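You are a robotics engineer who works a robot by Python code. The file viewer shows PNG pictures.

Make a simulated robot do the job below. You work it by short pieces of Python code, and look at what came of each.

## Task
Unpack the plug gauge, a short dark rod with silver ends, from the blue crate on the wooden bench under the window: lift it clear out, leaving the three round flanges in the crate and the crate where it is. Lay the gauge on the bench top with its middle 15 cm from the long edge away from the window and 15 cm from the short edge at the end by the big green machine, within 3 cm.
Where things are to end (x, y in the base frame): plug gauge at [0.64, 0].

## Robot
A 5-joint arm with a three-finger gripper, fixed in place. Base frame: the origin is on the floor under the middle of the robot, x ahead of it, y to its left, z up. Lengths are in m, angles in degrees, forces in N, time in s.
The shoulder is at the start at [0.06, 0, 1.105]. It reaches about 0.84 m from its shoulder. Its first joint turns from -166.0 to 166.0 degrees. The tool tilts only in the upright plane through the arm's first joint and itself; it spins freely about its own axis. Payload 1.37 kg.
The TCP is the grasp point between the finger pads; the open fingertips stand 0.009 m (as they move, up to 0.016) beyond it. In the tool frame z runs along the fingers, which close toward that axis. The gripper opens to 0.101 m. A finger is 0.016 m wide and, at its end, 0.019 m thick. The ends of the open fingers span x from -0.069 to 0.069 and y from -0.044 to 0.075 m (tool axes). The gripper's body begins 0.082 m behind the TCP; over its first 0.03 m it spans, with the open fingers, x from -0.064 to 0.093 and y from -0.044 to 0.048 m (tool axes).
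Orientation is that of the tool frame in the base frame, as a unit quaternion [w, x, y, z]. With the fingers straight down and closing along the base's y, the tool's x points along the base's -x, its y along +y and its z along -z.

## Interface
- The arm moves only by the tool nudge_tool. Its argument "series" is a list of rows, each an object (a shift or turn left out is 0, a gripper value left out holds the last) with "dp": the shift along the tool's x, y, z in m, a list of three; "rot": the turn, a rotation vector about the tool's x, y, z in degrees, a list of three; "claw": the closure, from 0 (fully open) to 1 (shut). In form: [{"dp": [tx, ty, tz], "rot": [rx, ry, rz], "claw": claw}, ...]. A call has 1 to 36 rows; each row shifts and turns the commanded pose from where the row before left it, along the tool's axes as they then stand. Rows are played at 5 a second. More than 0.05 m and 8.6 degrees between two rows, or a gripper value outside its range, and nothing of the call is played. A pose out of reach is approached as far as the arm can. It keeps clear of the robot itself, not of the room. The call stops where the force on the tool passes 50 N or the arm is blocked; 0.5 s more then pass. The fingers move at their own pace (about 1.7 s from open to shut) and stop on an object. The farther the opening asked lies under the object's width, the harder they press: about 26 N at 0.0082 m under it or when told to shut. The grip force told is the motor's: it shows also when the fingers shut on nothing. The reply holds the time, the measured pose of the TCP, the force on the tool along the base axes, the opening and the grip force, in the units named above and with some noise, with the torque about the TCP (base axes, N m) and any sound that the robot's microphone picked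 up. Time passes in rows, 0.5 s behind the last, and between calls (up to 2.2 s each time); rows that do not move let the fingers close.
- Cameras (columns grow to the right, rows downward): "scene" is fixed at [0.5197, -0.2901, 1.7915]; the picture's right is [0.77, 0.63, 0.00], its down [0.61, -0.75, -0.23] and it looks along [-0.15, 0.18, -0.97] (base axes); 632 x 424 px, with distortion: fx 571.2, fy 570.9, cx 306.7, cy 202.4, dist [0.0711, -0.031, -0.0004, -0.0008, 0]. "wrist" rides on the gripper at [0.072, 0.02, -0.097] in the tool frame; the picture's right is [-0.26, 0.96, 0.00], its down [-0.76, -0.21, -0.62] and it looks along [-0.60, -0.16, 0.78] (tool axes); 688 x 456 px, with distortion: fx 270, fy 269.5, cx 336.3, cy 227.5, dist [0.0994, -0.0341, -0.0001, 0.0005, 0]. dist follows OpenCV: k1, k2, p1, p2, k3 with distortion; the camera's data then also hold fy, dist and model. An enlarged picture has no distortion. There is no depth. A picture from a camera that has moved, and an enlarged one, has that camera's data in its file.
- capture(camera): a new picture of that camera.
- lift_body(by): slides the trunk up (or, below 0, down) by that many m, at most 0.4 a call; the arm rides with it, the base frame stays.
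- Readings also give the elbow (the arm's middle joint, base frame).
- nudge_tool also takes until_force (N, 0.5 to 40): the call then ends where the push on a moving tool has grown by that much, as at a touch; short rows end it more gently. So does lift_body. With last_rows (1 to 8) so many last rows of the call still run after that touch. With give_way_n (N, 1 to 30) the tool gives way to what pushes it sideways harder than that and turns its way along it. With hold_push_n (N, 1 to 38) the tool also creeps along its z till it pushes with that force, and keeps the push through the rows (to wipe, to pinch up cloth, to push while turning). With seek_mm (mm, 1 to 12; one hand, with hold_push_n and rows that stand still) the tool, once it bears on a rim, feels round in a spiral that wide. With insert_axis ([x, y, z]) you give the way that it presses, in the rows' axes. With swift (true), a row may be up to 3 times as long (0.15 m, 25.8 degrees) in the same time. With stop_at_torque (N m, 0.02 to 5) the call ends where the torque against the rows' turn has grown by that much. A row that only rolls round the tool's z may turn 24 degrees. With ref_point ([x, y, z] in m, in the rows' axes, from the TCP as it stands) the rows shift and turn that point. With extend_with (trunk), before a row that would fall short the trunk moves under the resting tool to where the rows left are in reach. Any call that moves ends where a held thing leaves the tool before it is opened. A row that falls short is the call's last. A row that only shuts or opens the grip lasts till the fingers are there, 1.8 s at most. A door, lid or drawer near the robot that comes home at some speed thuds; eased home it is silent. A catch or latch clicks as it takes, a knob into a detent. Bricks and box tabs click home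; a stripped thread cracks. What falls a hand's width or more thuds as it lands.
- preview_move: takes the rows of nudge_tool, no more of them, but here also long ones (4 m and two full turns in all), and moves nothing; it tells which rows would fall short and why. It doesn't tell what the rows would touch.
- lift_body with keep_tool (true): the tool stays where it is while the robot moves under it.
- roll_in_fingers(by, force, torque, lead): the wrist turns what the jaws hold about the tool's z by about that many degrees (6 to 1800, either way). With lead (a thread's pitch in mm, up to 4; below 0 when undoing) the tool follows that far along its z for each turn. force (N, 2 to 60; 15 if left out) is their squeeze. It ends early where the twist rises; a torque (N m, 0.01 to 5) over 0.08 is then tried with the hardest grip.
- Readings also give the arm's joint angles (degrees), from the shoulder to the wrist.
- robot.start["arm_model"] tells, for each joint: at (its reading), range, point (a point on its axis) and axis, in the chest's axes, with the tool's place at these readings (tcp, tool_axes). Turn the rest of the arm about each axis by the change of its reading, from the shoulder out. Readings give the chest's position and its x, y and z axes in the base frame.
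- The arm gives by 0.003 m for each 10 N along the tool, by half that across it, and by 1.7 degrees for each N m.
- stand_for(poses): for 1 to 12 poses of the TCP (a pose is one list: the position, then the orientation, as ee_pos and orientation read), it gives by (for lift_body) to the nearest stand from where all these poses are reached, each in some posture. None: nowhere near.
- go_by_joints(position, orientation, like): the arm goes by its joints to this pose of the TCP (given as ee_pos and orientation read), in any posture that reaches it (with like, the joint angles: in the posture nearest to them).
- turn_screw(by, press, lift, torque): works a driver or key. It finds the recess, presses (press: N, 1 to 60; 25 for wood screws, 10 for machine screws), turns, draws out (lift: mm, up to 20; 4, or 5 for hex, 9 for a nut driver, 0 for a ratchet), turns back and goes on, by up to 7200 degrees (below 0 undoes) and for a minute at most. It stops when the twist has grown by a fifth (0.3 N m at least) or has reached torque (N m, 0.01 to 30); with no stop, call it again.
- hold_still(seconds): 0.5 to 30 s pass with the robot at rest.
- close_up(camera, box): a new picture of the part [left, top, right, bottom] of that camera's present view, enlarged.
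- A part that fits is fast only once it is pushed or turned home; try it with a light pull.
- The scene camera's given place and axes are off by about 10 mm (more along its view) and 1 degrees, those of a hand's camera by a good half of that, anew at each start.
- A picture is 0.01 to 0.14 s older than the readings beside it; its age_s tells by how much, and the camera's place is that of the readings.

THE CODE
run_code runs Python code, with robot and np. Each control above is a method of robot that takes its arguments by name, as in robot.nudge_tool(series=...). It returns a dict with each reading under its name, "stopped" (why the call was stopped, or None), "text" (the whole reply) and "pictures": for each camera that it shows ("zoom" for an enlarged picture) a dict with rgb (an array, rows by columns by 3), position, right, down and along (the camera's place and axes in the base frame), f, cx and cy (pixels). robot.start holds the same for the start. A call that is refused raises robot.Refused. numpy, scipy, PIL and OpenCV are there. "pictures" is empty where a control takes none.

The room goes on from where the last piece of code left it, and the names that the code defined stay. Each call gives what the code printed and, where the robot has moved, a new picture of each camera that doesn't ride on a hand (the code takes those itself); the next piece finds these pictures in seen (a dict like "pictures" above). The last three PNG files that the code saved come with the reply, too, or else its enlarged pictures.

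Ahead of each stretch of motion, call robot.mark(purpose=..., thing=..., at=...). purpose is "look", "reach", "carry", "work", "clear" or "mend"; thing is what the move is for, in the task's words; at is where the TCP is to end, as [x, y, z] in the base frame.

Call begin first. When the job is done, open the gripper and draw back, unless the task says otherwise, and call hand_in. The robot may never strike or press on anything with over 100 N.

Request:
begin()

```text
The code runs in /workdir/runs/start0.
clock: 0.0
ee_pos: [0.3885, 0.0309, 1.1923]
orientation: [0.0, 0.0, 1.0, 0.0]
force: [-0.6, -0.2, 0.2]
torque: [-0.01, 0.0, -0.04]
grip_width: 0.0983
finger_force: 0.1
joint angles: [-5.3, 5.2, 0.0, 94.9, 0.0, 79.9, 5.3]
elbow: [0.1268, 0.0055, 1.4366]
trunk travel left (down, up): [-0.504, 0.086]
chest position: [-0.001, 0.0008, 1.1044]
chest axes: [[1.0, 0.0, 0.0004], [0.0, 1.0, -0.0008], [-0.0004, 0.0008, 1.0]]
at 0 s; pictures: scene
```

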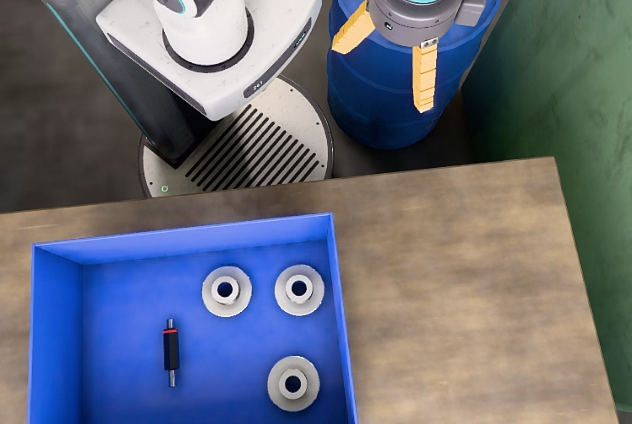

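```python
import json
from PIL import Image
s=robot.start
for k,v in s.items():
    if k not in('pictures',): print(k, v)
for k,p in s['pictures'].items():
    print(k,{a:b for a,b in p.items() if a!='rgb'})
w=robot.capture(camera='wrist')
print({a:b for a,b in w['pictures']['wrist'].items() if a!='rgb'})
Image.fromarray(w['pictures']['wrist']['rgb']).save('w0.png')
sc=robot.capture(camera='scene')['pictures']['scene']
Image.fromarray(sc['rgb']).resize((1264,848),Image.LANCZOS).save('s0.png')
z=robot.close_up(camera='scene',box=[120,300,230,410])
print({a:b for a,b in z['pictures']['zoom'].items() if a!='rgb'})
Image.fromarray(z['pictures']['zoom']['rgb']).save('z0.png')
```

```text
stopped None
text clock: 0.0
ee_pos: [0.3885, 0.0309, 1.1923]
orientation: [0.0, 0.0, 1.0, 0.0]
force: [-0.6, -0.2, 0.2]
torque: [-0.01, 0.0, -0.04]
grip_width: 0.0983
finger_force: 0.1
joint angles: [-5.3, 5.2, 0.0, 94.9, 0.0, 79.9, 5.3]
elbow: [0.1268, 0.0055, 1.4366]
trunk travel left (down, up): [-0.504, 0.086]
chest position: [-0.001, 0.0008, 1.1044]
chest axes: [[1.0, 0.0, 0.0004], [0.0, 1.0, -0.0008], [-0.0004, 0.0008, 1.0]]
clock 0.0
ee_pos [0.3885, 0.0309, 1.1923]
orientation [0.0, 0.0, 1.0, 0.0]
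force [-0.6, -0.2, 0.2]
torque [-0.01, 0.0, -0.04]
grip_width 0.0983
finger_force 0.1
joint angles [-5.3, 5.2, 0.0, 94.9, 0.0, 79.9, 5.3]
elbow [0.1268, 0.0055, 1.4366]
trunk travel left (down, up) [-0.504, 0.086]
chest position [-0.001, 0.0008, 1.1044]
chest axes [[1.0, 0.0, 0.0004], [0.0, 1.0, -0.0008], [-0.0004, 0.0008, 1.0]]
arm_model {'at': [-5.3, 5.17, 0.0, 94.93, 0.0, 79.9, 5.3], 'range': [[-164.0, 164.0], [-84.0, 118.0], [0.0, 0.0], [2.0, 147.0], [0.0, 0.0], [-115.0, 115.0], [-172.0, 172.0]], 'point': [[0.0604, -0.0007, -0.1563], [0.0604, -0.0008, 0.0001], [0.0696, -0.0001, 0.101], [0.1256, 0.0049, 0.3333], [0.2143, 0.0132, 0.3529], [0.3898, 0.0295, 0.3215], [0.3898, 0.0295, 0.2515]], 'axis': [[-0.0004, 0.0008, -1.0], [-0.0924, 0.9957, 0.0008], [0.0, 0.0, 0.0], [-0.0924, 0.9957, 0.0008], [0.0, 0.0, 0.0], [-0.0924, 0.9957, 0.0008], [-0.0005, 0.0008, -1.0]], 'slides': [False, False, False, False, False, False, False], 'tcp': [0.3897, 0.0296, 0.0866], 'tool_axes': [[-1.0, 0.0, 0.0005], [0.0, 1.0, 0.0008], [-0.0005, 0.0008, -1.0]]}
scene {'position': array([ 0.5197, -0.2901,  1.7915]), 'right': array([0.7748, 0.6323, 0.    ]), 'down': array([ 0.6148, -0.7534, -0.2332]), 'along': array([-0.1474,  0.1807, -0.9724]), 'f': 571.2, 'cx': 306.7, 'cy': 202.4, 'fy': 570.9, 'dist': array([ 0.0711, -0.031 , -0.0004, -0.0008,  0.    ]), 'model': 'radial', 'age_s': 0.108}
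wrist {'position': array([0.3176, 0.0507, 1.2892]), 'right': array([ 0.2637,  0.9646, -0.0015]), 'down': array([ 0.7566, -0.2059,  0.6206]), 'along': array([ 0.5983, -0.1648, -0.7841]), 'f': 270.0, 'cx': 336.3, 'cy': 227.5, 'fy': 269.5, 'dist': array([ 0.0994, -0.0341, -0.0001,  0.0005,  0.    ]), 'model': 'radial', 'age_s': 0.108}
{'position': array([0.3176, 0.0507, 1.2892]), 'right': array([ 0.2637,  0.9646, -0.0015]), 'down': array([ 0.7566, -0.2059,  0.6206]), 'along': array([ 0.5983, -0.1648, -0.7841]), 'f': 270.0, 'cx': 336.3, 'cy': 227.5, 'fy': 269.5, 'dist': array([ 0.0994, -0.0341, -0.0001,  0.0005,  0.    ]), 'model': 'radial', 'age_s': 0.108}
{'position': array([ 0.5197, -0.2901,  1.7915]), 'right': array([0.7748, 0.6323, 0.    ]), 'down': array([ 0.6148, -0.7534, -0.2332]), 'along': array([-0.1474,  0.1807, -0.9724]), 'f': 2209.0, 'cx': 820.2, 'cy': -374.4, 'age_s': 0.108}
at 0 s; pictures: w0.png, s0.png, z0.png
```

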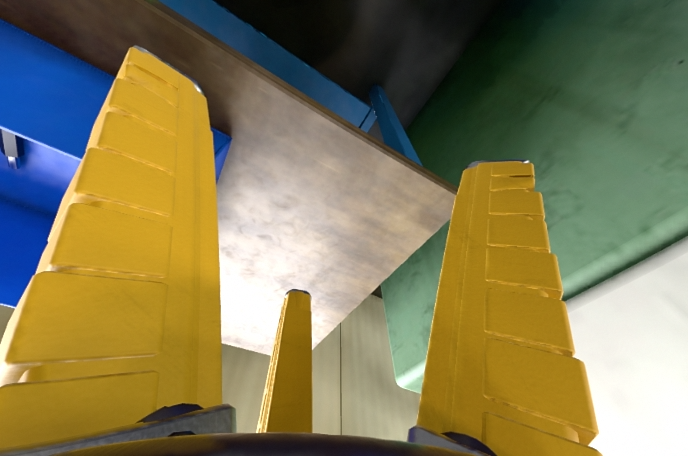

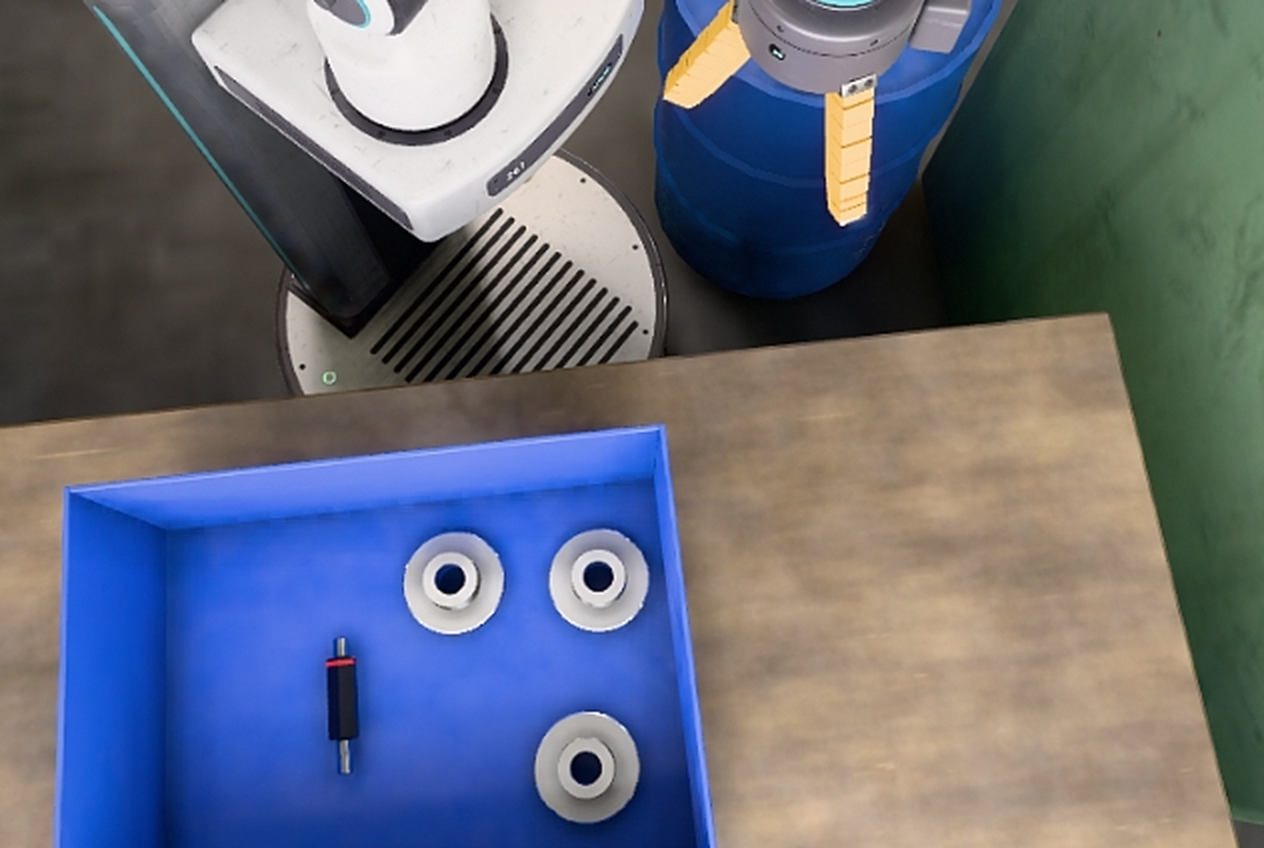

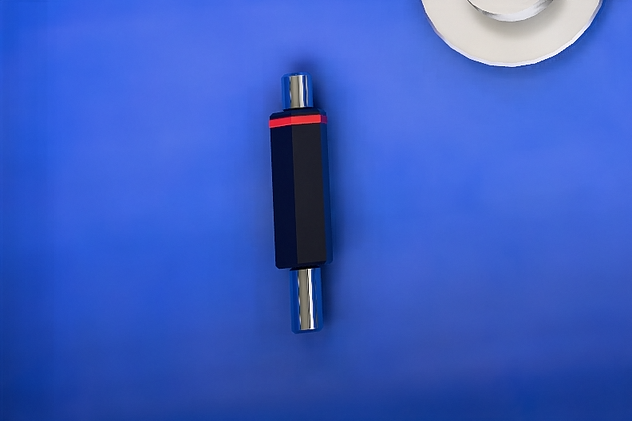

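```python
import cv2
from scipy.spatial.transform import Rotation as R
def ray(p,u,v):
    K=np.array([[p['f'],0,p['cx']],[0,p.get('fy',p['f']),p['cy']],[0,0,1]])
    d=np.array(p.get('dist',np.zeros(5)),float)
    x,y=cv2.undistortPointsIter(np.array([[[u,v]]],float),K,d,None,None,(3,100,1e-9))[0,0]
    r=x*np.array(p['right'])+y*np.array(p['down'])+np.array(p['along'])
    return np.array(p['position']),r/np.linalg.norm(r)
def onz(p,u,v,z):
    o,r=ray(p,u,v); return o+r*(z-o[2])/r[2]
def proj(p,X):
    X=np.atleast_2d(X)-p['position']
    c=np.stack([X@p['right'],X@p['down'],X@p['along']],1)
    K=np.array([[p['f'],0,p['cx']],[0,p.get('fy',p['f']),p['cy']],[0,0,1]])
    return cv2.projectPoints(c,np.zeros(3),np.zeros(3),K,np.array(p.get('dist',np.zeros(5)),float))[0][:,0]
def tri(*rs):
    A=np.zeros((3,3));b=np.zeros(3)
    for o,r in rs:
        M=np.eye(3)-np.outer(r,r);A+=M;b+=M@o
    X=np.linalg.solve(A,b)
    return X,[np.linalg.norm(np.cross(X-o,r)) for o,r in rs]
np.set_printoptions(precision=4,suppress=True)
w0=w['pictures']['wrist']; z0=z['pictures']['zoom']
print(tri(ray(sc,554,156.5),ray(w0,470,198)))
for zz in (0.75,0.8,0.85,0.9,0.95):
    c=onz(sc,554,156.5,zz);a=onz(sc,0,214,zz);b=onz(sc,619,423,zz)
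    ea=(a-c)/np.linalg.norm(a-c);eb=(b-c)/np.linalg.norm(b-c)
    print(zz,c,ea,eb,c+.15*ea+.15*eb, onz(z0,296,75,zz+.015),onz(z0,307,332,zz+.015))
Image.fromarray(w0['rgb']).resize((1376,912),Image.LANCZOS).save('w0.png')
a=robot.close_up(camera='wrist',box=[330,100,510,280])['pictures']['zoom'];wa=a
Image.fromarray(a['rgb']).save('wa.png')
b=robot.close_up(camera='wrist',box=[160,90,300,230])['pictures']['zoom'];wb=b
Image.fromarray(b['rgb']).save('wb.png')
```

```text
(array([0.6547, 0.2192, 0.8435]), [np.float64(0.0011496719481801886), np.float64(0.0011496719481802124)])
0.75 [0.6676 0.268  0.75  ] [-0.7024 -0.7118  0.    ] [ 0.7216 -0.6923  0.    ] [0.6705 0.0574 0.75  ] [ 0.3122 -0.4135  0.765 ] [ 0.3915 -0.4932  0.765 ]
0.8 [0.6605 0.2412 0.8   ] [-0.7024 -0.7118  0.    ] [ 0.7216 -0.6923 -0.    ] [0.6634 0.0306 0.8   ] [ 0.3223 -0.4075  0.815 ] [ 0.3977 -0.4833  0.815 ]
0.85 [0.6534 0.2144 0.85  ] [-0.7024 -0.7118  0.    ] [ 0.7216 -0.6923  0.    ] [0.6563 0.0038 0.85  ] [ 0.3324 -0.4015  0.865 ] [ 0.404  -0.4734  0.865 ]
0.9 [0.6463 0.1877 0.9   ] [-0.7024 -0.7118  0.    ] [ 0.7216 -0.6923  0.    ] [ 0.6492 -0.023   0.9   ] [ 0.3425 -0.3955  0.915 ] [ 0.4102 -0.4635  0.915 ]
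0.95 [0.6392 0.1609 0.95  ] [-0.7024 -0.7118 -0.    ] [ 0.7216 -0.6923  0.    ] [ 0.6421 -0.0498  0.95  ] [ 0.3526 -0.3895  0.965 ] [ 0.4164 -0.4536  0.965 ]
at 0 s; pictures: w0.png, wa.png, wb.png
```

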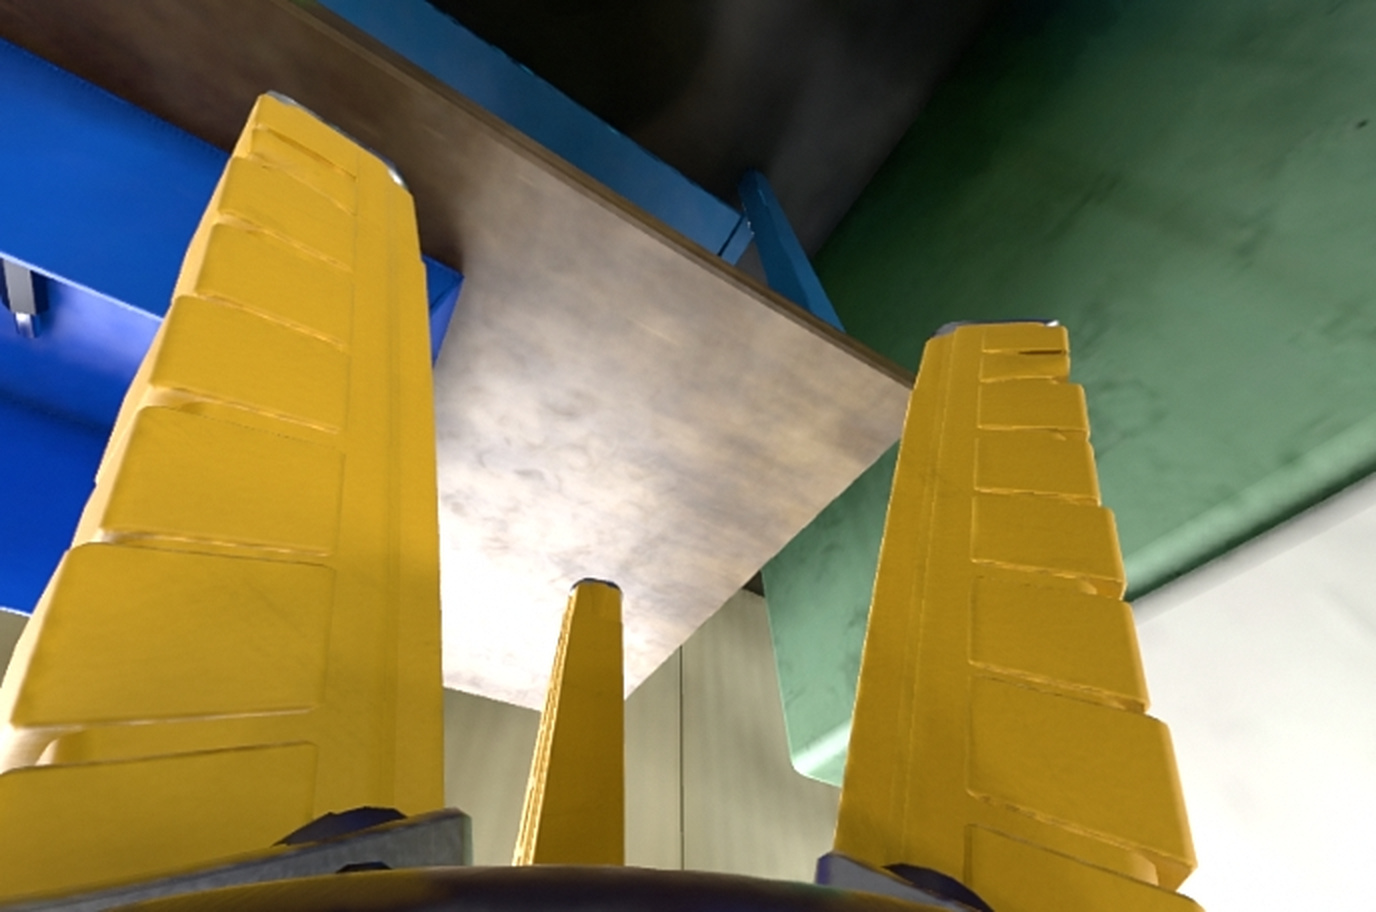

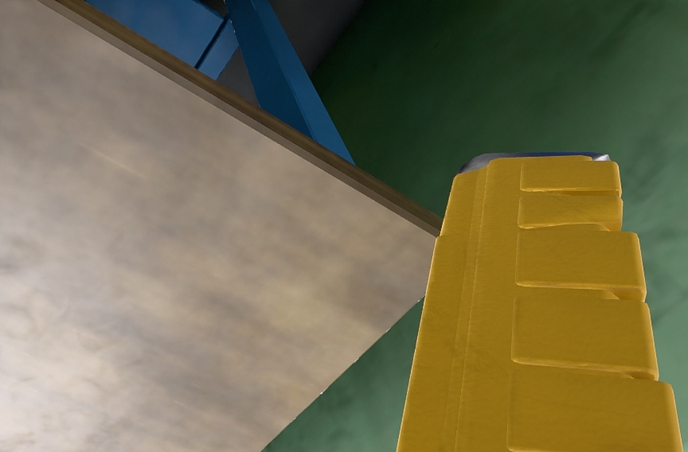

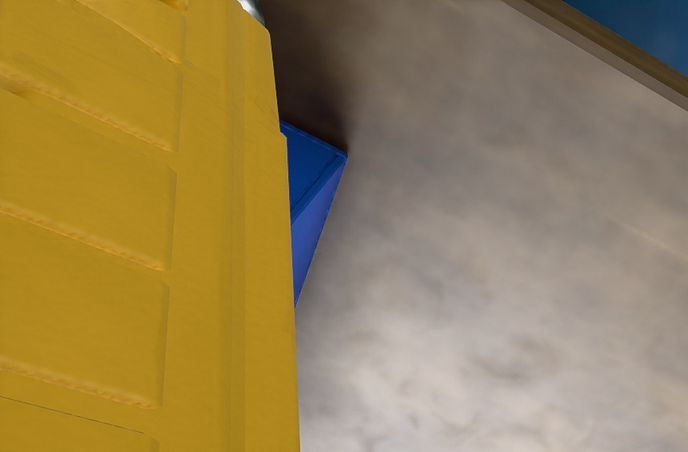

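```python
print(tri(ray(sc,554,156.5),ray(wa,467.4,255.6)))
wc=robot.close_up(camera='wrist',box=[0,110,100,190])['pictures']['zoom']
Image.fromarray(wc['rgb']).save('wc.png')
sa=robot.close_up(camera='scene',box=[10,220,130,300])['pictures']['zoom']
Image.fromarray(sa['rgb']).save('sa.png')
sb=robot.close_up(camera='scene',box=[310,0,500,130])['pictures']['zoom']
Image.fromarray(sb['rgb']).save('sb.png')
```

```text
(array([0.6526, 0.2114, 0.8579]), [np.float64(0.001066909778985674), np.float64(0.0010669097789858242)])
at 0 s; pictures: wc.png, sa.png, sb.png
```

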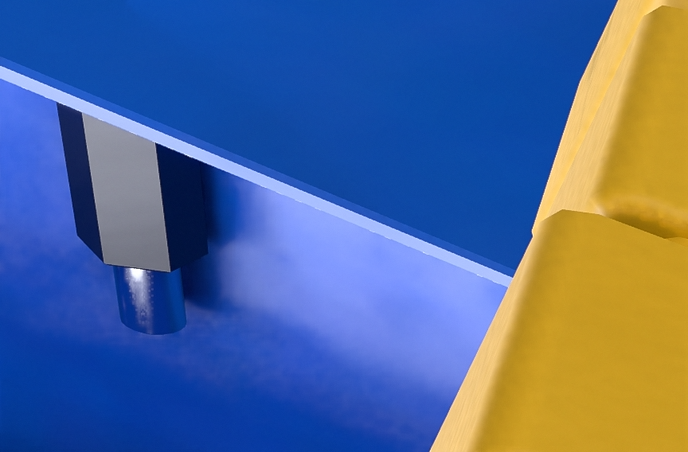

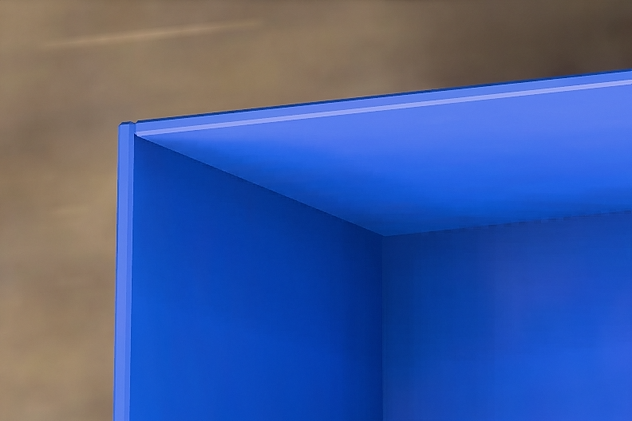

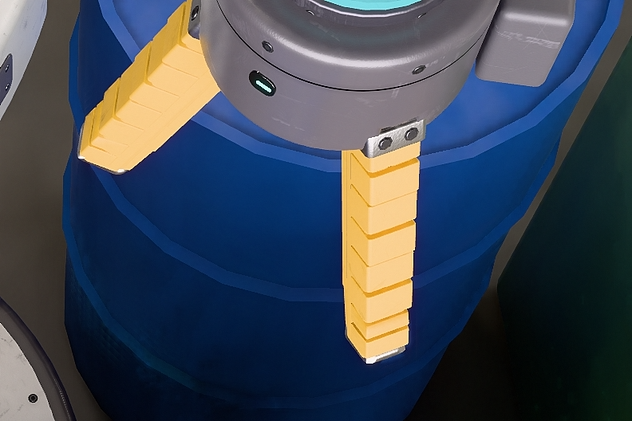

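```python
# top-face far corners of hex
A,e=tri(ray(z0,297,263),ray(wc,104,263));print(A,e)
B,e=tri(ray(z0,326,262),ray(wc,170,271));print(B,e,np.linalg.norm(A-B))
print(tri(ray(z0,307,331),ray(wc,154,333)))
# crate inner corner
for zf in (0.85,0.86,0.87):
    F=onz(sa,383,236,zf)
    o,r=ray(sa,135,135)
    t=((F[:2]-o[:2])@r[:2])/(r[:2]@r[:2]); print(zf,F,o+t*r)
# rim line from wrist
for zr in (0.98,1.0,1.02,1.04):
    a=onz(sc,34,244,zr);b=onz(sc,332,213,zr);n=np.cross(b-a,[0,0,1]);n/=np.linalg.norm(n)
    print(zr,a,b,(onz(wc,0,68,zr)-a)@n,(onz(wc,510,278,zr)-a)@n, onz(sc,28,423,zr),onz(sc,356,423,zr))
p0=np.array(s['ee_pos'])
for sx in (1,-1):
    X=p0+np.array([-sx*0.065,-0.0375,-0.009]);print(X,proj(sb,X))
print(onz(wb,347,155,0.858))
for uv in [(227,291),(299,290),(293,383)]: print('flange',onz(sc,*uv,0.87))
# finger tips in tool frame from wrist picture
for uv in [(130,47),(205,97),(463,170),(533,162),(285,293),(311,294)]:
    X=onz(w0,*uv,p0[2]-0.008)-p0; print(uv,[-X[0],X[1]])
```

```text
[ 0.3752 -0.4538  0.8969] [np.float64(0.012651249818181118), np.float64(0.012651249818181175)]
[ 0.3825 -0.4477  0.8902] [np.float64(0.01290073586875919), np.float64(0.012900735868759169)] 0.011698456618126272
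(array([ 0.395 , -0.4719,  0.888 ]), [np.float64(0.011904865688666284), np.float64(0.011904865688666376)])
0.85 [ 0.161  -0.4272  0.85  ] [ 0.1596 -0.4235  1.0234]
0.86 [ 0.1648 -0.4257  0.86  ] [ 0.1634 -0.4221  1.0316]
0.87 [ 0.1686 -0.4243  0.87  ] [ 0.1673 -0.4207  1.0397]
0.98 [ 0.1362 -0.4301  0.98  ] [ 0.4352 -0.1283  0.98  ] 0.06060952341873317 0.06180991894494889 [ 0.302  -0.6005  0.98  ] [ 0.6376 -0.331   0.98  ]
1.0 [ 0.1457 -0.4267  1.    ] [ 0.4373 -0.1323  1.    ] 0.0388489329954809 0.039971683274205284 [ 0.3074 -0.5928  1.    ] [ 0.6347 -0.33    1.    ]
1.02 [ 0.1551 -0.4232  1.02  ] [ 0.4394 -0.1363  1.02  ] 0.017088342572228556 0.018133447603461667 [ 0.3128 -0.5852  1.02  ] [ 0.6318 -0.329   1.02  ]
1.04 [ 0.1646 -0.4198  1.04  ] [ 0.4415 -0.1403  1.04  ] -0.0046722478510236995 -0.003704788067281921 [ 0.3181 -0.5775  1.04  ] [ 0.6289 -0.328   1.04  ]
[ 0.3235 -0.0066  1.1833] [[ 72.9169 121.1805]]
[ 0.4535 -0.0066  1.1833] [[363.3251 334.1478]]
[ 0.4285 -0.1519  0.858 ]
flange [ 0.3735 -0.3118  0.87  ]
flange [ 0.4615 -0.2382  0.87  ]
flange [ 0.5439 -0.3528  0.87  ]
(130, 47) [np.float64(0.07703837800886898), np.float64(-0.04535645275190674)]
(205, 97) [np.float64(0.05905816263155439), np.float64(-0.031154891599963448)]
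(463, 170) [np.float64(0.006470039316461118), np.float64(0.05654918751104096)]
(533, 162) [np.float64(0.0024942417547189066), np.float64(0.08250676291191648)]
(285, 293) [np.float64(-0.04998018103166357), np.float64(-0.04571374110785155)]
(311, 294) [np.float64(-0.055154455719150064), np.float64(-0.030857474628757448)]
at 0 s; pictures: none, as the robot has not moved
```

```python
def Rq(q): return R.from_quat([q[1],q[2],q[3],q[0]])
def Ryaw(y): return R.from_euler('z',y,degrees=True)*Rq([0,0,1,0])
def path_rows(pts,R0,R1,c0=None,c1=None,vmax=0.045,rot_span=(0,1),n=None):
    pts=np.array(pts,float);sl=np.r_[0,np.cumsum(np.linalg.norm(np.diff(pts,axis=0),axis=1))];L=sl[-1]
    if n is None: n=max(3,int(np.ceil(L/vmax))+2)
    wv=np.minimum(1,np.minimum(np.arange(1,n+1),np.arange(n,0,-1))/3);u=np.r_[0,np.cumsum(wv)/wv.sum()]
    P=np.stack([np.interp(u*L,sl,pts[:,i]) for i in range(3)],1)
    rv=(R0.inv()*R1).as_rotvec()
    ur=np.clip((u-rot_span[0])/(rot_span[1]-rot_span[0]),0,1)
    Rs=[R0*R.from_rotvec(rv*t) for t in ur]
    rows=[]
    for i in range(n):
        r={'dp':Rs[i].inv().apply(P[i+1]-P[i]).tolist(),'rot':(Rs[i].inv()*Rs[i+1]).as_rotvec(degrees=True).tolist()}
        if c1 is not None: r['claw']=float(np.clip(c0+(c1-c0)*u[i+1],0,1))
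        rows.append(r)
    return rows
T1=np.array([0.365,-0.44,1.08])
rows=path_rows([p0,[0.385,-0.25,1.16],[0.372,-0.39,1.125],T1],Ryaw(0),Ryaw(-45),0,0.3)
pv=robot.preview_move(series=rows+[{'dp':[0,0,0.22]}]);print(pv['text'])
```

```text
every row is in reach
at 0 s; pictures: scene
```

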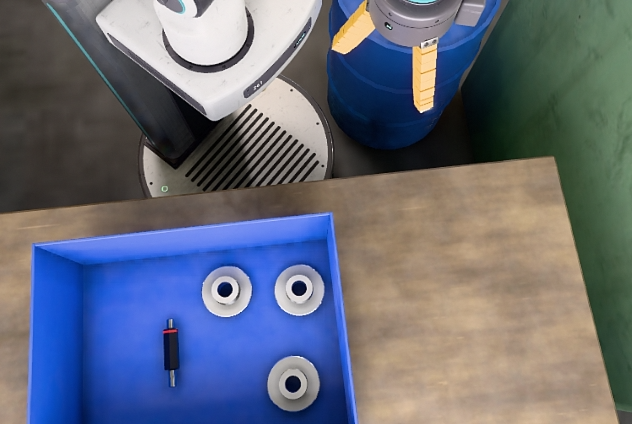

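```python
robot.mark(purpose='reach',thing='plug gauge',at=T1.tolist())
r1=robot.nudge_tool(series=rows);print(r1['text'])
w1=robot.capture(camera='wrist')['pictures']['wrist']
Image.fromarray(w1['rgb']).resize((1376,912),Image.LANCZOS).save('w1.png')
uv=proj(w1,[0.368,-0.438,0.87])[0];print(uv)
z1=robot.close_up(camera='wrist',box=[int(uv[0]-105),max(0,int(uv[1]-70)),int(uv[0]+105),int(uv[1]+70)])['pictures']['zoom']
Image.fromarray(z1['rgb']).save('z1.png')
```

```text
clock: 4.0
ee_pos: [0.3666, -0.4394, 1.0795]
orientation: [0.001, 0.382, 0.924, -0.001]
force: [0.2, 0.1, 0.8]
torque: [0.0, 0.0, 0.01]
grip_width: 0.0693
finger_force: 3.2
joint angles: [55.2, 46.7, 0.0, 50.1, 0.0, 83.1, -10.3]
elbow: [0.215, -0.2227, 1.3123]
joints allow a turn about the tool's z of: [180.0, -160.0]
trunk travel left (down, up): [-0.504, 0.086]
chest position: [-0.0004, -0.0014, 1.105]
chest axes: [[1.0, 0.0, 0.0003], [0.0, 1.0, 0.0005], [-0.0003, -0.0005, 1.0]]
[338.3792  99.3936]
at 4 s; pictures: scene, w1.png, z1.png
```

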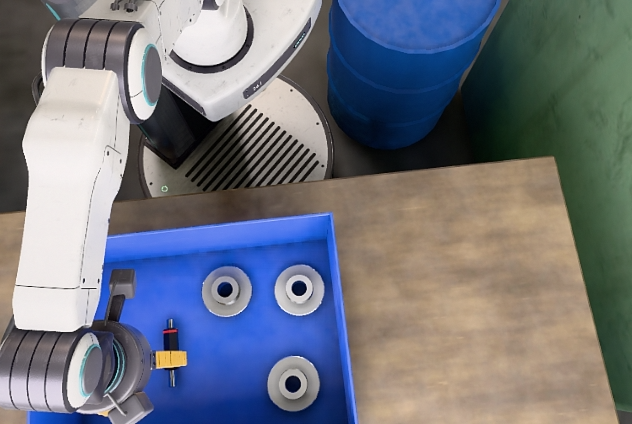

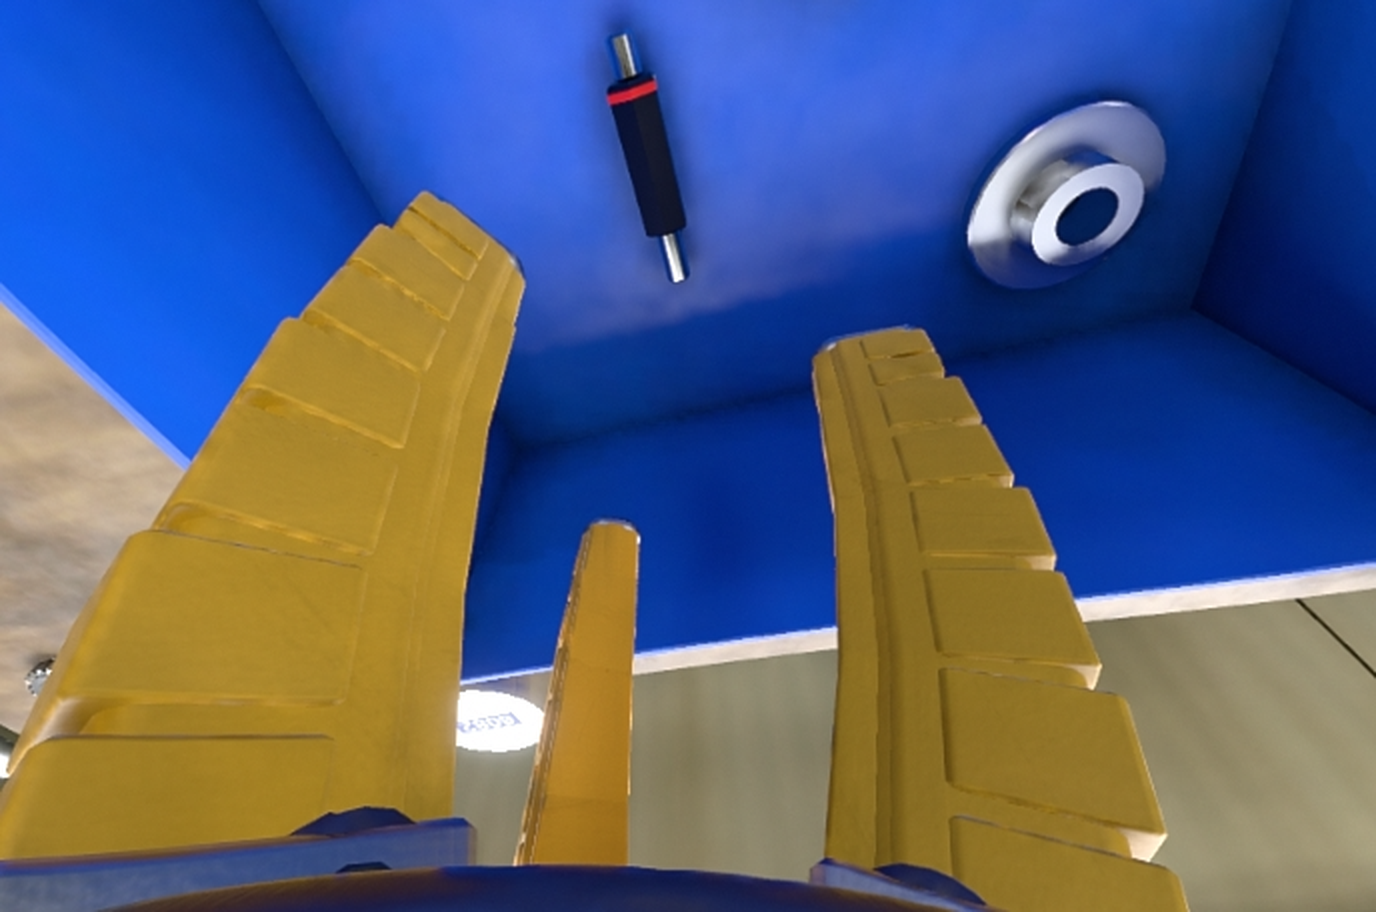

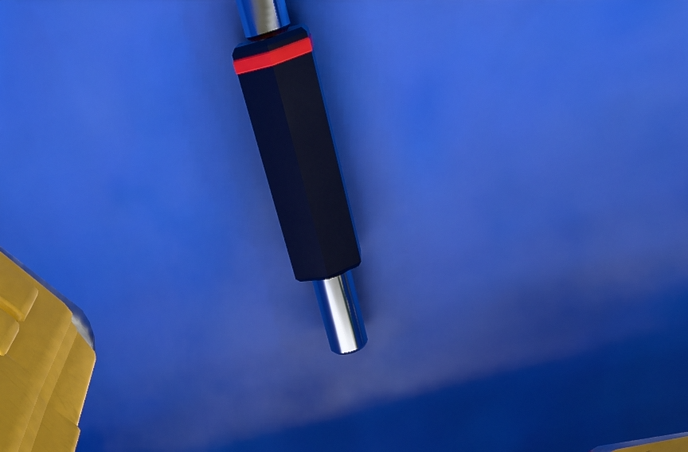

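```python
z1b=robot.close_up(camera='wrist',box=[220,5,430,150])['pictures']['zoom']
g=(255*(z1b['rgb']/255.)**0.5).astype(np.uint8)
Image.fromarray(g).resize((1376,int(2*g.shape[0])),Image.LANCZOS).save('z1b.png');print(g.shape)
print('w-w',tri(ray(z1,348,352),ray(wc,154,333)))
print('w-s',tri(ray(z1,348,352),ray(z0,307,331)))
print('w-s red',tri(ray(z1,272,57),ray(z0,293,120)))
print('w-w hexA',tri(ray(z1,318,279),ray(wc,104,263)))
print('w-s hexA',tri(ray(z1,318,279),ray(z0,297,263)))
```

```text
(452, 688, 3)
w-w (array([ 0.3835, -0.4653,  0.8975]), [np.float64(0.0011175716478012054), np.float64(0.0011175716478013297)])
w-s (array([ 0.3984, -0.4827,  0.8333]), [np.float64(0.0034595447939409084), np.float64(0.003459544793940688)])
w-s red (array([ 0.3277, -0.4237,  0.7824]), [np.float64(0.0031492097346242456), np.float64(0.0031492097346241437)])
w-w hexA (array([ 0.3634, -0.4483,  0.9058]), [np.float64(0.0010912395895673673), np.float64(0.0010912395895673805)])
w-s hexA (array([ 0.3759, -0.4667,  0.8252]), [np.float64(0.003387412427370439), np.float64(0.0033874124273703624)])
at 4 s; pictures: z1b.png
```

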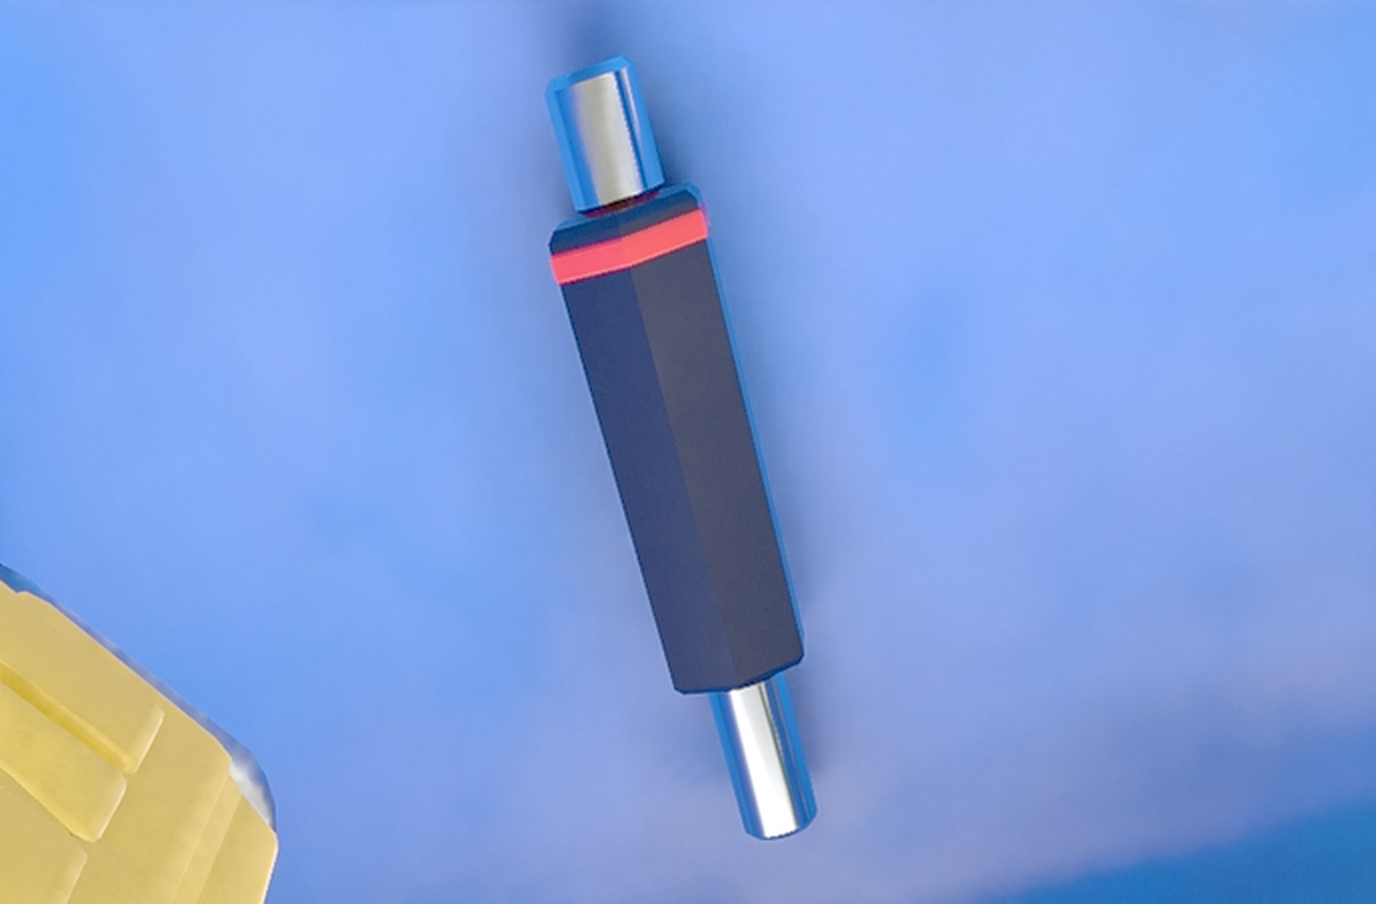

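```python
zf=robot.close_up(camera='wrist',box=[450,35,650,175])['pictures']['zoom']
Image.fromarray(zf['rgb']).save('zf.png')
sf=robot.close_up(camera='scene',box=[240,345,350,420])['pictures']['zoom']
Image.fromarray(sf['rgb']).save('sf.png')
sg=robot.close_up(camera='scene',box=[60,260,260,424])['pictures']['zoom']
Image.fromarray(sg['rgb']).save('sg.png')
```

```text
at 4 s; pictures: zf.png, sf.png, sg.png
```

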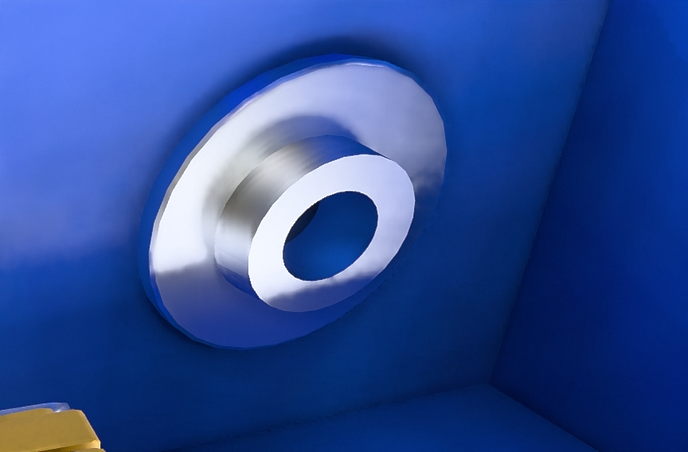

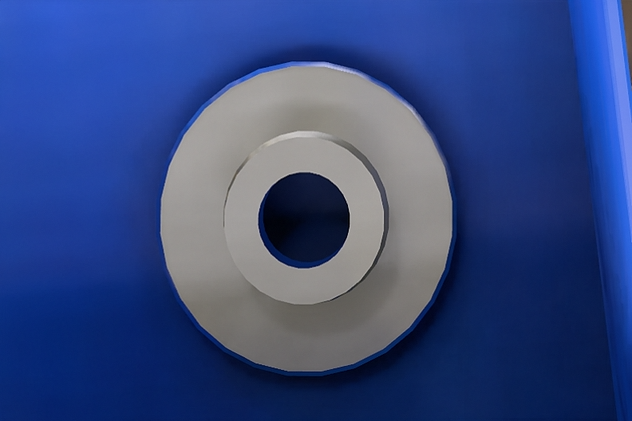

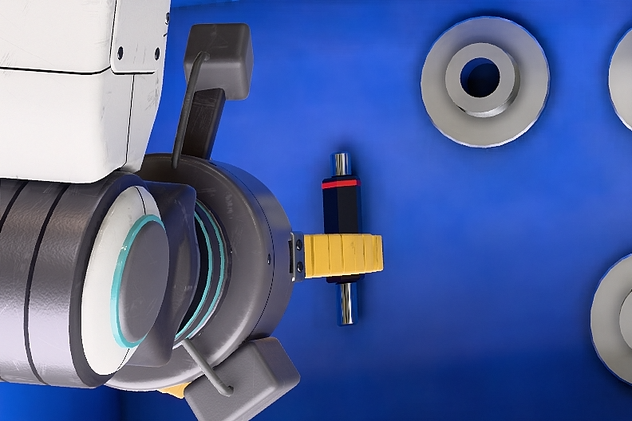

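```python
from scipy.optimize import least_squares
def corr(p,e):
    M=np.stack([p['right'],p['down'],p['along']],1)
    M2=M@R.from_rotvec(e[3:]).as_matrix()
    q=dict(p);q['position']=p['position']+M@e[:3];q['right'],q['down'],q['along']=M2.T
    return q
def nrm(p,u,v):
    o,r=ray(p,u,v);M=np.stack([p['right'],p['down'],p['along']],1);return M.T@r
_c={}
def cray(p,e,u,v):
    k=(id(p),u,v)
    if k not in _c:_c[k]=nrm(p,u,v)
    M=np.stack([p['right'],p['down'],p['along']],1)
    return p['position']+M@e[:3], M@R.from_rotvec(e[3:]).apply(_c[k])
obs={'G1':[(z0,'s',297,263),(wc,'w',104,263),(z1b,'w',366.5,341.5)],
     'G2':[(z0,'s',292,124.5),(z1b,'w',315.5,133)],
     'F':[(sf,'s',304,220),(zf,'w',330.5,236)],
     'C':[(sc,'s',554,156.5),(wa,'w',467.4,255.6)],
     'K':[(sc,'s',332,213)]}
def fit():
    names=list(obs)
    init={'G1':[.38,-.46,.88],'G2':[.35,-.42,.88],'F':[.54,-.35,.9],'C':[.65,.21,.86],'K':[.44,-.14,1.04]}
    def res(x):
        E={'s':x[:6],'w':x[6:12]};a,ak=x[12:14];P={n:x[14+3*i:17+3*i] for i,n in enumerate(names)}
        out=list(x[:3]/[.008,.008,.014])+list(x[3:6]/np.radians(.8))+list(x[6:9]/.005)+list(x[9:12]/np.radians(.55))
        def pt(X,p,c,u,v,sg=.001):
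            o,r=cray(p,E[c],u,v);out.extend(np.cross(X-o,r)/sg)
        def ln(X,d,p,c,u,v,sg=.0015):
            o,r=cray(p,E[c],u,v);n=np.cross(d,r);out.append((X-o)@n/np.linalg.norm(n)/sg)
        for n in names:
            for ob in obs[n]: pt(P[n],*ob)
        ea=np.array([np.cos(a),np.sin(a),0]);eb=np.array([-np.sin(a),np.cos(a),0]);ek=np.array([np.cos(ak),np.sin(ak),0])
        for ob in [(wa,'w',40,0),(wb,'w',503,0),(sc,'s',0,214)]: ln(P['C'],ea,*ob,.002)
        for ob in [(wa,'w',262,452),(w0,'w',313,348),(sc,'s',619,423)]: ln(P['C'],eb,*ob,.002)
        for ob in [(sc,'s',34,244),(wc,'w',0,62),(wc,'w',510,273)]: ln(P['K'],ek,*ob)
        pt(np.r_[P['K'][:2],P['C'][2]],wb,'w',347,155,.002)
        pt(np.array([0.4535,-0.0066,1.1833]),sb,'s',387,352,.003)
        out.extend(((P['C']+.15*ea+.15*eb)[:2]-[.64,0])/.004)
        out.append((P['G1'][2]-P['G2'][2])/.0005)
        out.append((P['G1'][2]-P['C'][2]-.025)/.004)
        return np.array(out)
    x0=np.r_[np.zeros(12),np.radians([225,225]),np.concatenate([init[n] for n in names])]
    so=least_squares(res,x0,x_scale=.01);x=so.x;sd=np.sqrt(np.diag(np.linalg.inv(so.jac.T@so.jac)))
    print('cost',so.cost,'scene',x[:3],np.degrees(x[3:6]),'wrist',x[6:9],np.degrees(x[9:12]),np.degrees(x[12:14]))
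    P={}
    for i,n in enumerate(names): P[n]=x[14+3*i:17+3*i];print(n,P[n],sd[14+3*i:17+3*i])
    return x,P
x,P=fit()
zc=P['G1'][2]-.011
for p,e,a,b in[(z1b,x[6:12],(294,34),(391,416)),(z0,x[:6],(296,75),(307,331))]:
    q=corr(p,e);A=onz(q,*a,zc);B=onz(q,*b,zc);print(A,B,(A+B)/2,np.linalg.norm(A-B),np.degrees(np.arctan2(*(B-A)[1::-1])))
q=corr(z1b,x[6:12]);print('width',np.linalg.norm(onz(q,281,143,zc)-onz(q,357,122,zc)),'body',onz(q,311,104,zc),onz(q,371,341,zc))
```

```text
cost 5.6415120814317214 scene [-0.0086  0.0037 -0.0061] [ 1.0899 -0.0148  0.5362] wrist [ 0.003  -0.0015  0.0046] [-0.3     0.2345 -0.3591] [224.8476 224.7201]
G1 [ 0.3703 -0.4472  0.9017] [0.0024 0.0025 0.0054]
G2 [ 0.3333 -0.409   0.9017] [0.0023 0.0023 0.0054]
F [ 0.5272 -0.3486  0.9122] [0.0027 0.0026 0.0051]
C [0.6398 0.2085 0.8756] [0.0033 0.0031 0.0051]
K [ 0.4287 -0.1386  1.046 ] [0.0021 0.0022 0.0046]
[ 0.3188 -0.3944  0.8907] [ 0.3901 -0.4666  0.8907] [ 0.3545 -0.4305  0.8907] 0.10144829630424428 -45.339534637790365
[ 0.3192 -0.3948  0.8907] [ 0.3887 -0.4652  0.8907] [ 0.354  -0.43    0.8907] 0.09887592437911293 -45.388573104771915
width 0.021046538333617717 body [ 0.3293 -0.4053  0.8907] [ 0.373  -0.4496  0.8907]
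at 4 s; pictures: none, as the robot has not moved
```

```python
T2=np.array([0.3465,-0.434,0.945])
robot.mark(purpose='reach',thing='plug gauge',at=T2.tolist())
pc=np.array(r1['ee_pos'])
rows=path_rows([pc,[0.351,-0.435,1.0],T2],Ryaw(-45),Ryaw(-45.3),n=6)
r2=robot.nudge_tool(series=rows);print(r2['text'])
w2=robot.capture(camera='wrist')['pictures']['wrist']
Image.fromarray(w2['rgb']).resize((1376,912),Image.LANCZOS).save('w2.png')
uv=proj(corr(w2,x[6:12]),[[0.3188,-0.3944,0.8907],[0.3901,-0.4666,0.8907]]);print(uv);c=uv.mean(0)
z2=robot.close_up(camera='wrist',box=[int(c[0]-165),max(0,int(c[1]-110)),int(c[0]+165),int(c[1]+110)])['pictures']['zoom']
g=(255*(z2['rgb']/255.)**0.5).astype(np.uint8)
Image.fromarray(g).resize((1376,int(2*g.shape[0])),Image.LANCZOS).save('z2.png')
print(2*proj(corr(z2,x[6:12]),[P['G1'],P['G2']]))
```

```text
clock: 5.7
ee_pos: [0.3462, -0.4329, 0.9456]
orientation: [0.0, 0.386, 0.923, 0.0]
force: [-0.2, -0.6, 0.2]
torque: [0.0, -0.02, 0.01]
grip_width: 0.0693
finger_force: 2.4
joint angles: [56.6, 49.8, 0.0, 73.7, 0.0, 56.5, -11.2]
elbow: [0.2141, -0.2346, 1.2958]
joints allow a turn about the tool's z of: [180.0, -160.0]
trunk travel left (down, up): [-0.504, 0.086]
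chest position: [-0.0004, -0.0014, 1.105]
chest axes: [[1.0, 0.0, 0.0003], [0.0, 1.0, 0.0005], [-0.0003, -0.0005, 1.0]]
[[319.3909  75.6102]
 [361.8287 234.6969]]
[[746.3623 684.9535]
 [651.6585 328.1155]]
at 6 s; pictures: scene, w2.png, z2.png
```

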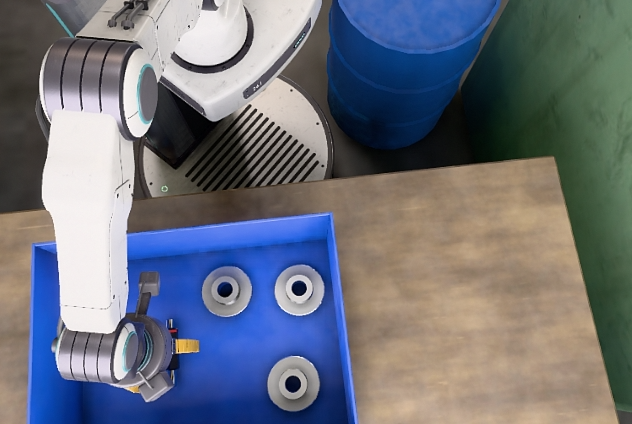

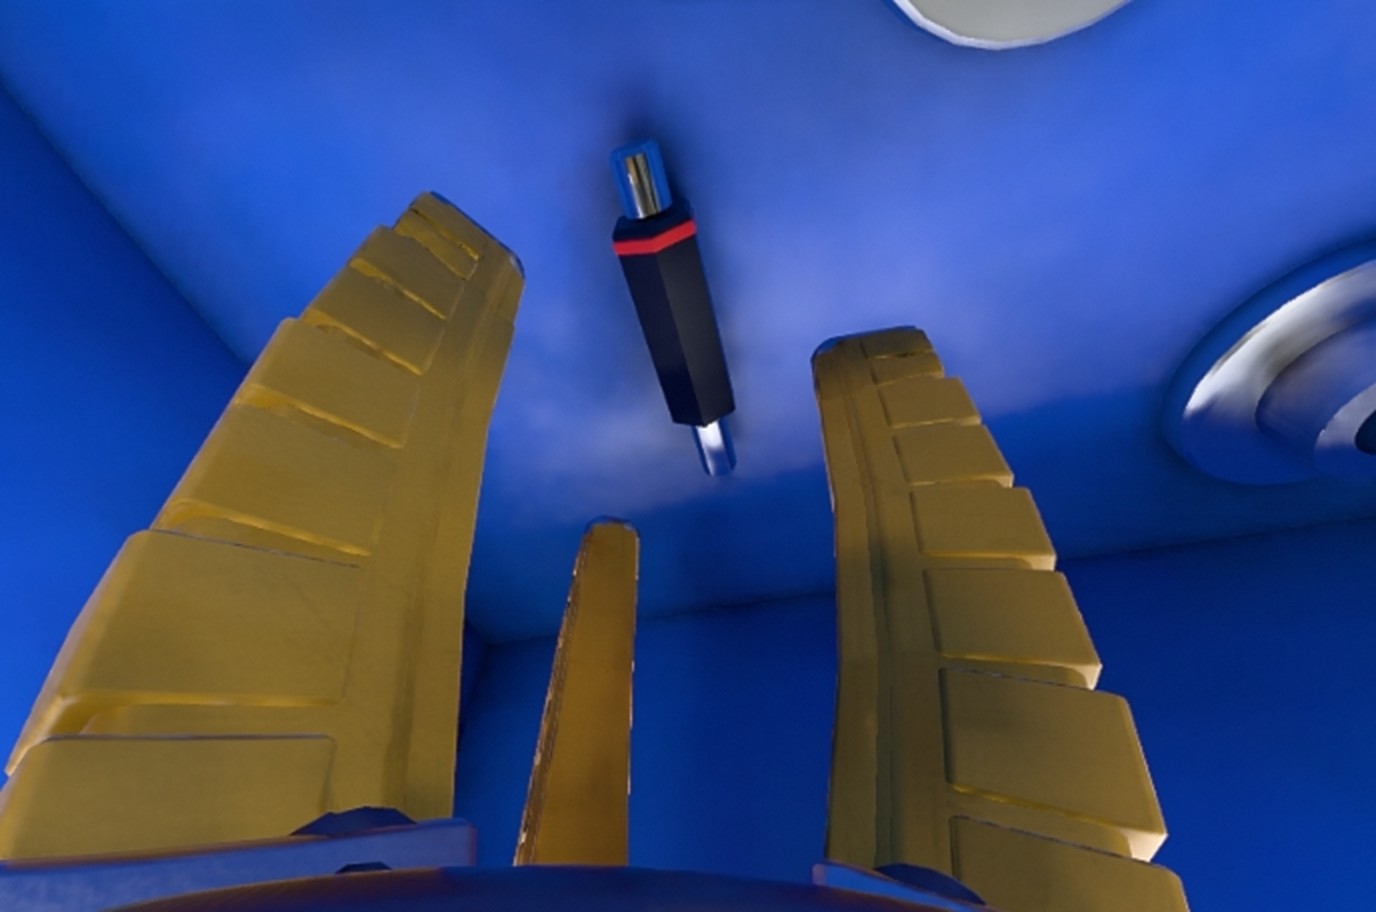

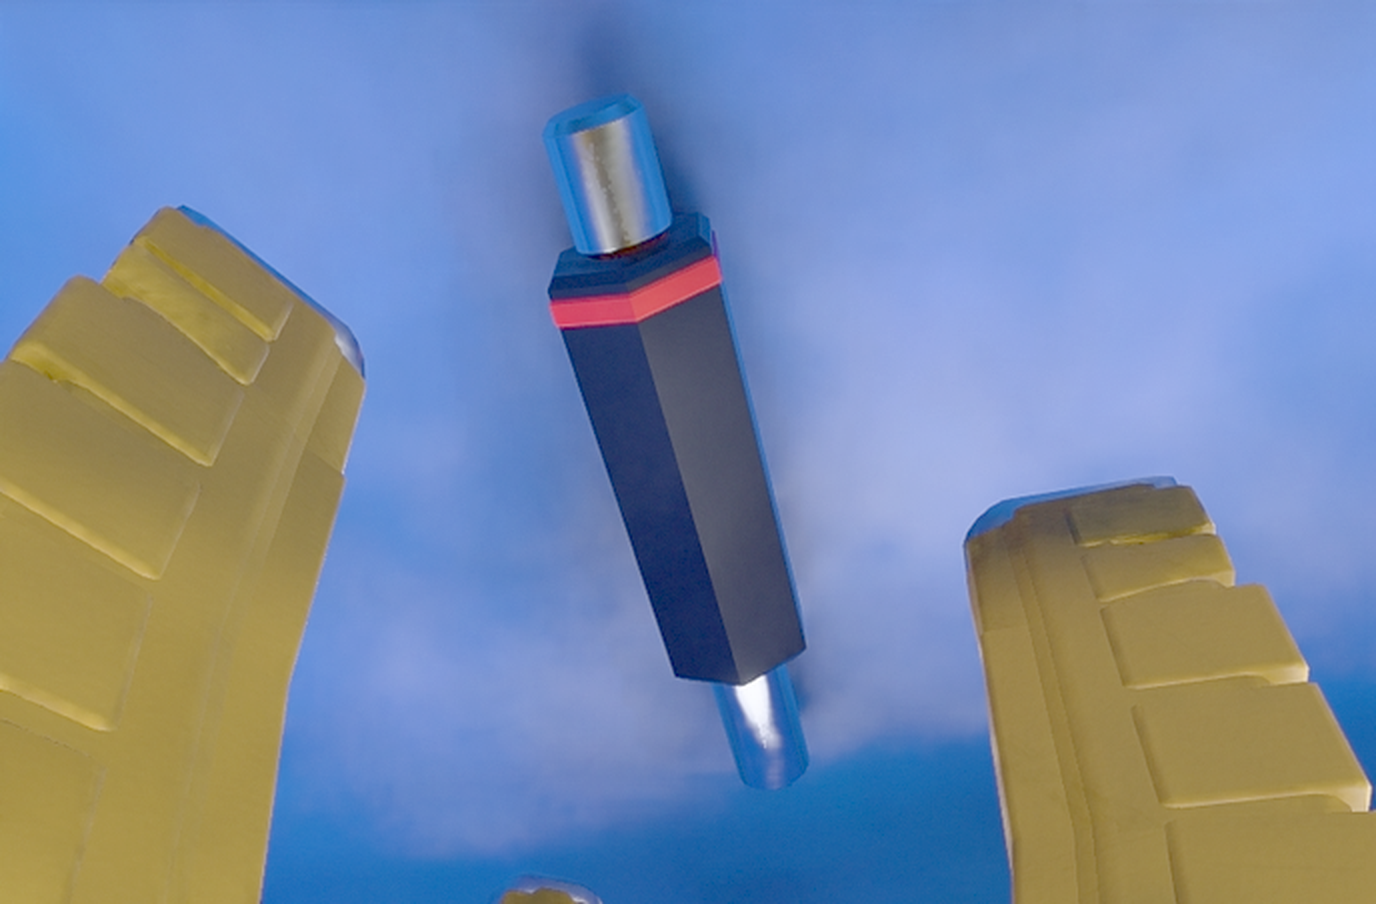

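```python
obs['G1'].append((z2,'w',369,342));obs['G2'].append((z2,'w',318.5,161))
x,P=fit()
zc=P['G1'][2]-.011
q=corr(z2,x[6:12]);Rt=Rq(r2['orientation']);pc=np.array(r2['ee_pos'])
tl=lambda X:Rt.inv().apply(X-pc)
print('ridge',tl(P['G1']),tl(P['G2']))
print('ends',tl(onz(q,296,58,zc)),tl(onz(q,387,383,zc)))
print('sides',tl(onz(q,281,165,zc+.0055)),tl(onz(q,360,141,zc+.0055)))
for zt in(0.008,0.014):
    print([tl(onz(corr(w2,x[6:12]),*uv,pc[2]-zt)) for uv in[(262,137),(406,180),(319,266)]])
# floor height from wall/floor edge seen in w1 and w2
print('floor corner',tri(ray(corr(w1,x[6:12]),258,225),ray(corr(w2,x[6:12]),244,322)))
```

```text
cost 6.5905416488636055 scene [-0.0078  0.0038 -0.0062] [ 1.0879 -0.0659  0.5071] wrist [ 0.0045 -0.0007  0.0051] [-0.1892  0.1155 -0.4585] [224.8741 224.751 ]
G1 [ 0.3707 -0.4473  0.902 ] [0.0024 0.0025 0.0048]
G2 [ 0.3335 -0.4092  0.902 ] [0.0023 0.0022 0.0049]
F [ 0.5275 -0.3487  0.9127] [0.0027 0.0026 0.0051]
C [0.6396 0.2085 0.8753] [0.0032 0.003  0.0048]
K [ 0.4289 -0.1387  1.0464] [0.0021 0.0022 0.0045]
ridge [-0.0275  0.0073  0.0436] [0.0258 0.0077 0.0436]
ends [0.0464 0.0072 0.0546] [-0.0528  0.0077  0.0546]
sides [ 0.026  -0.0027  0.0491] [0.0266 0.0172 0.0491]
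[array([ 0.0394, -0.0131,  0.008 ]), array([0.0082, 0.0364, 0.008 ]), array([-0.0317, -0.0132,  0.008 ])]
[array([ 0.0377, -0.0153,  0.014 ]), array([0.0046, 0.0372, 0.014 ]), array([-0.0377, -0.0154,  0.014 ])]
floor corner (array([ 0.3566, -0.6271,  0.8815]), [np.float64(0.0004129722310235032), np.float64(0.00041297223102343904)])
at 6 s; pictures: none, as the robot has not moved
```

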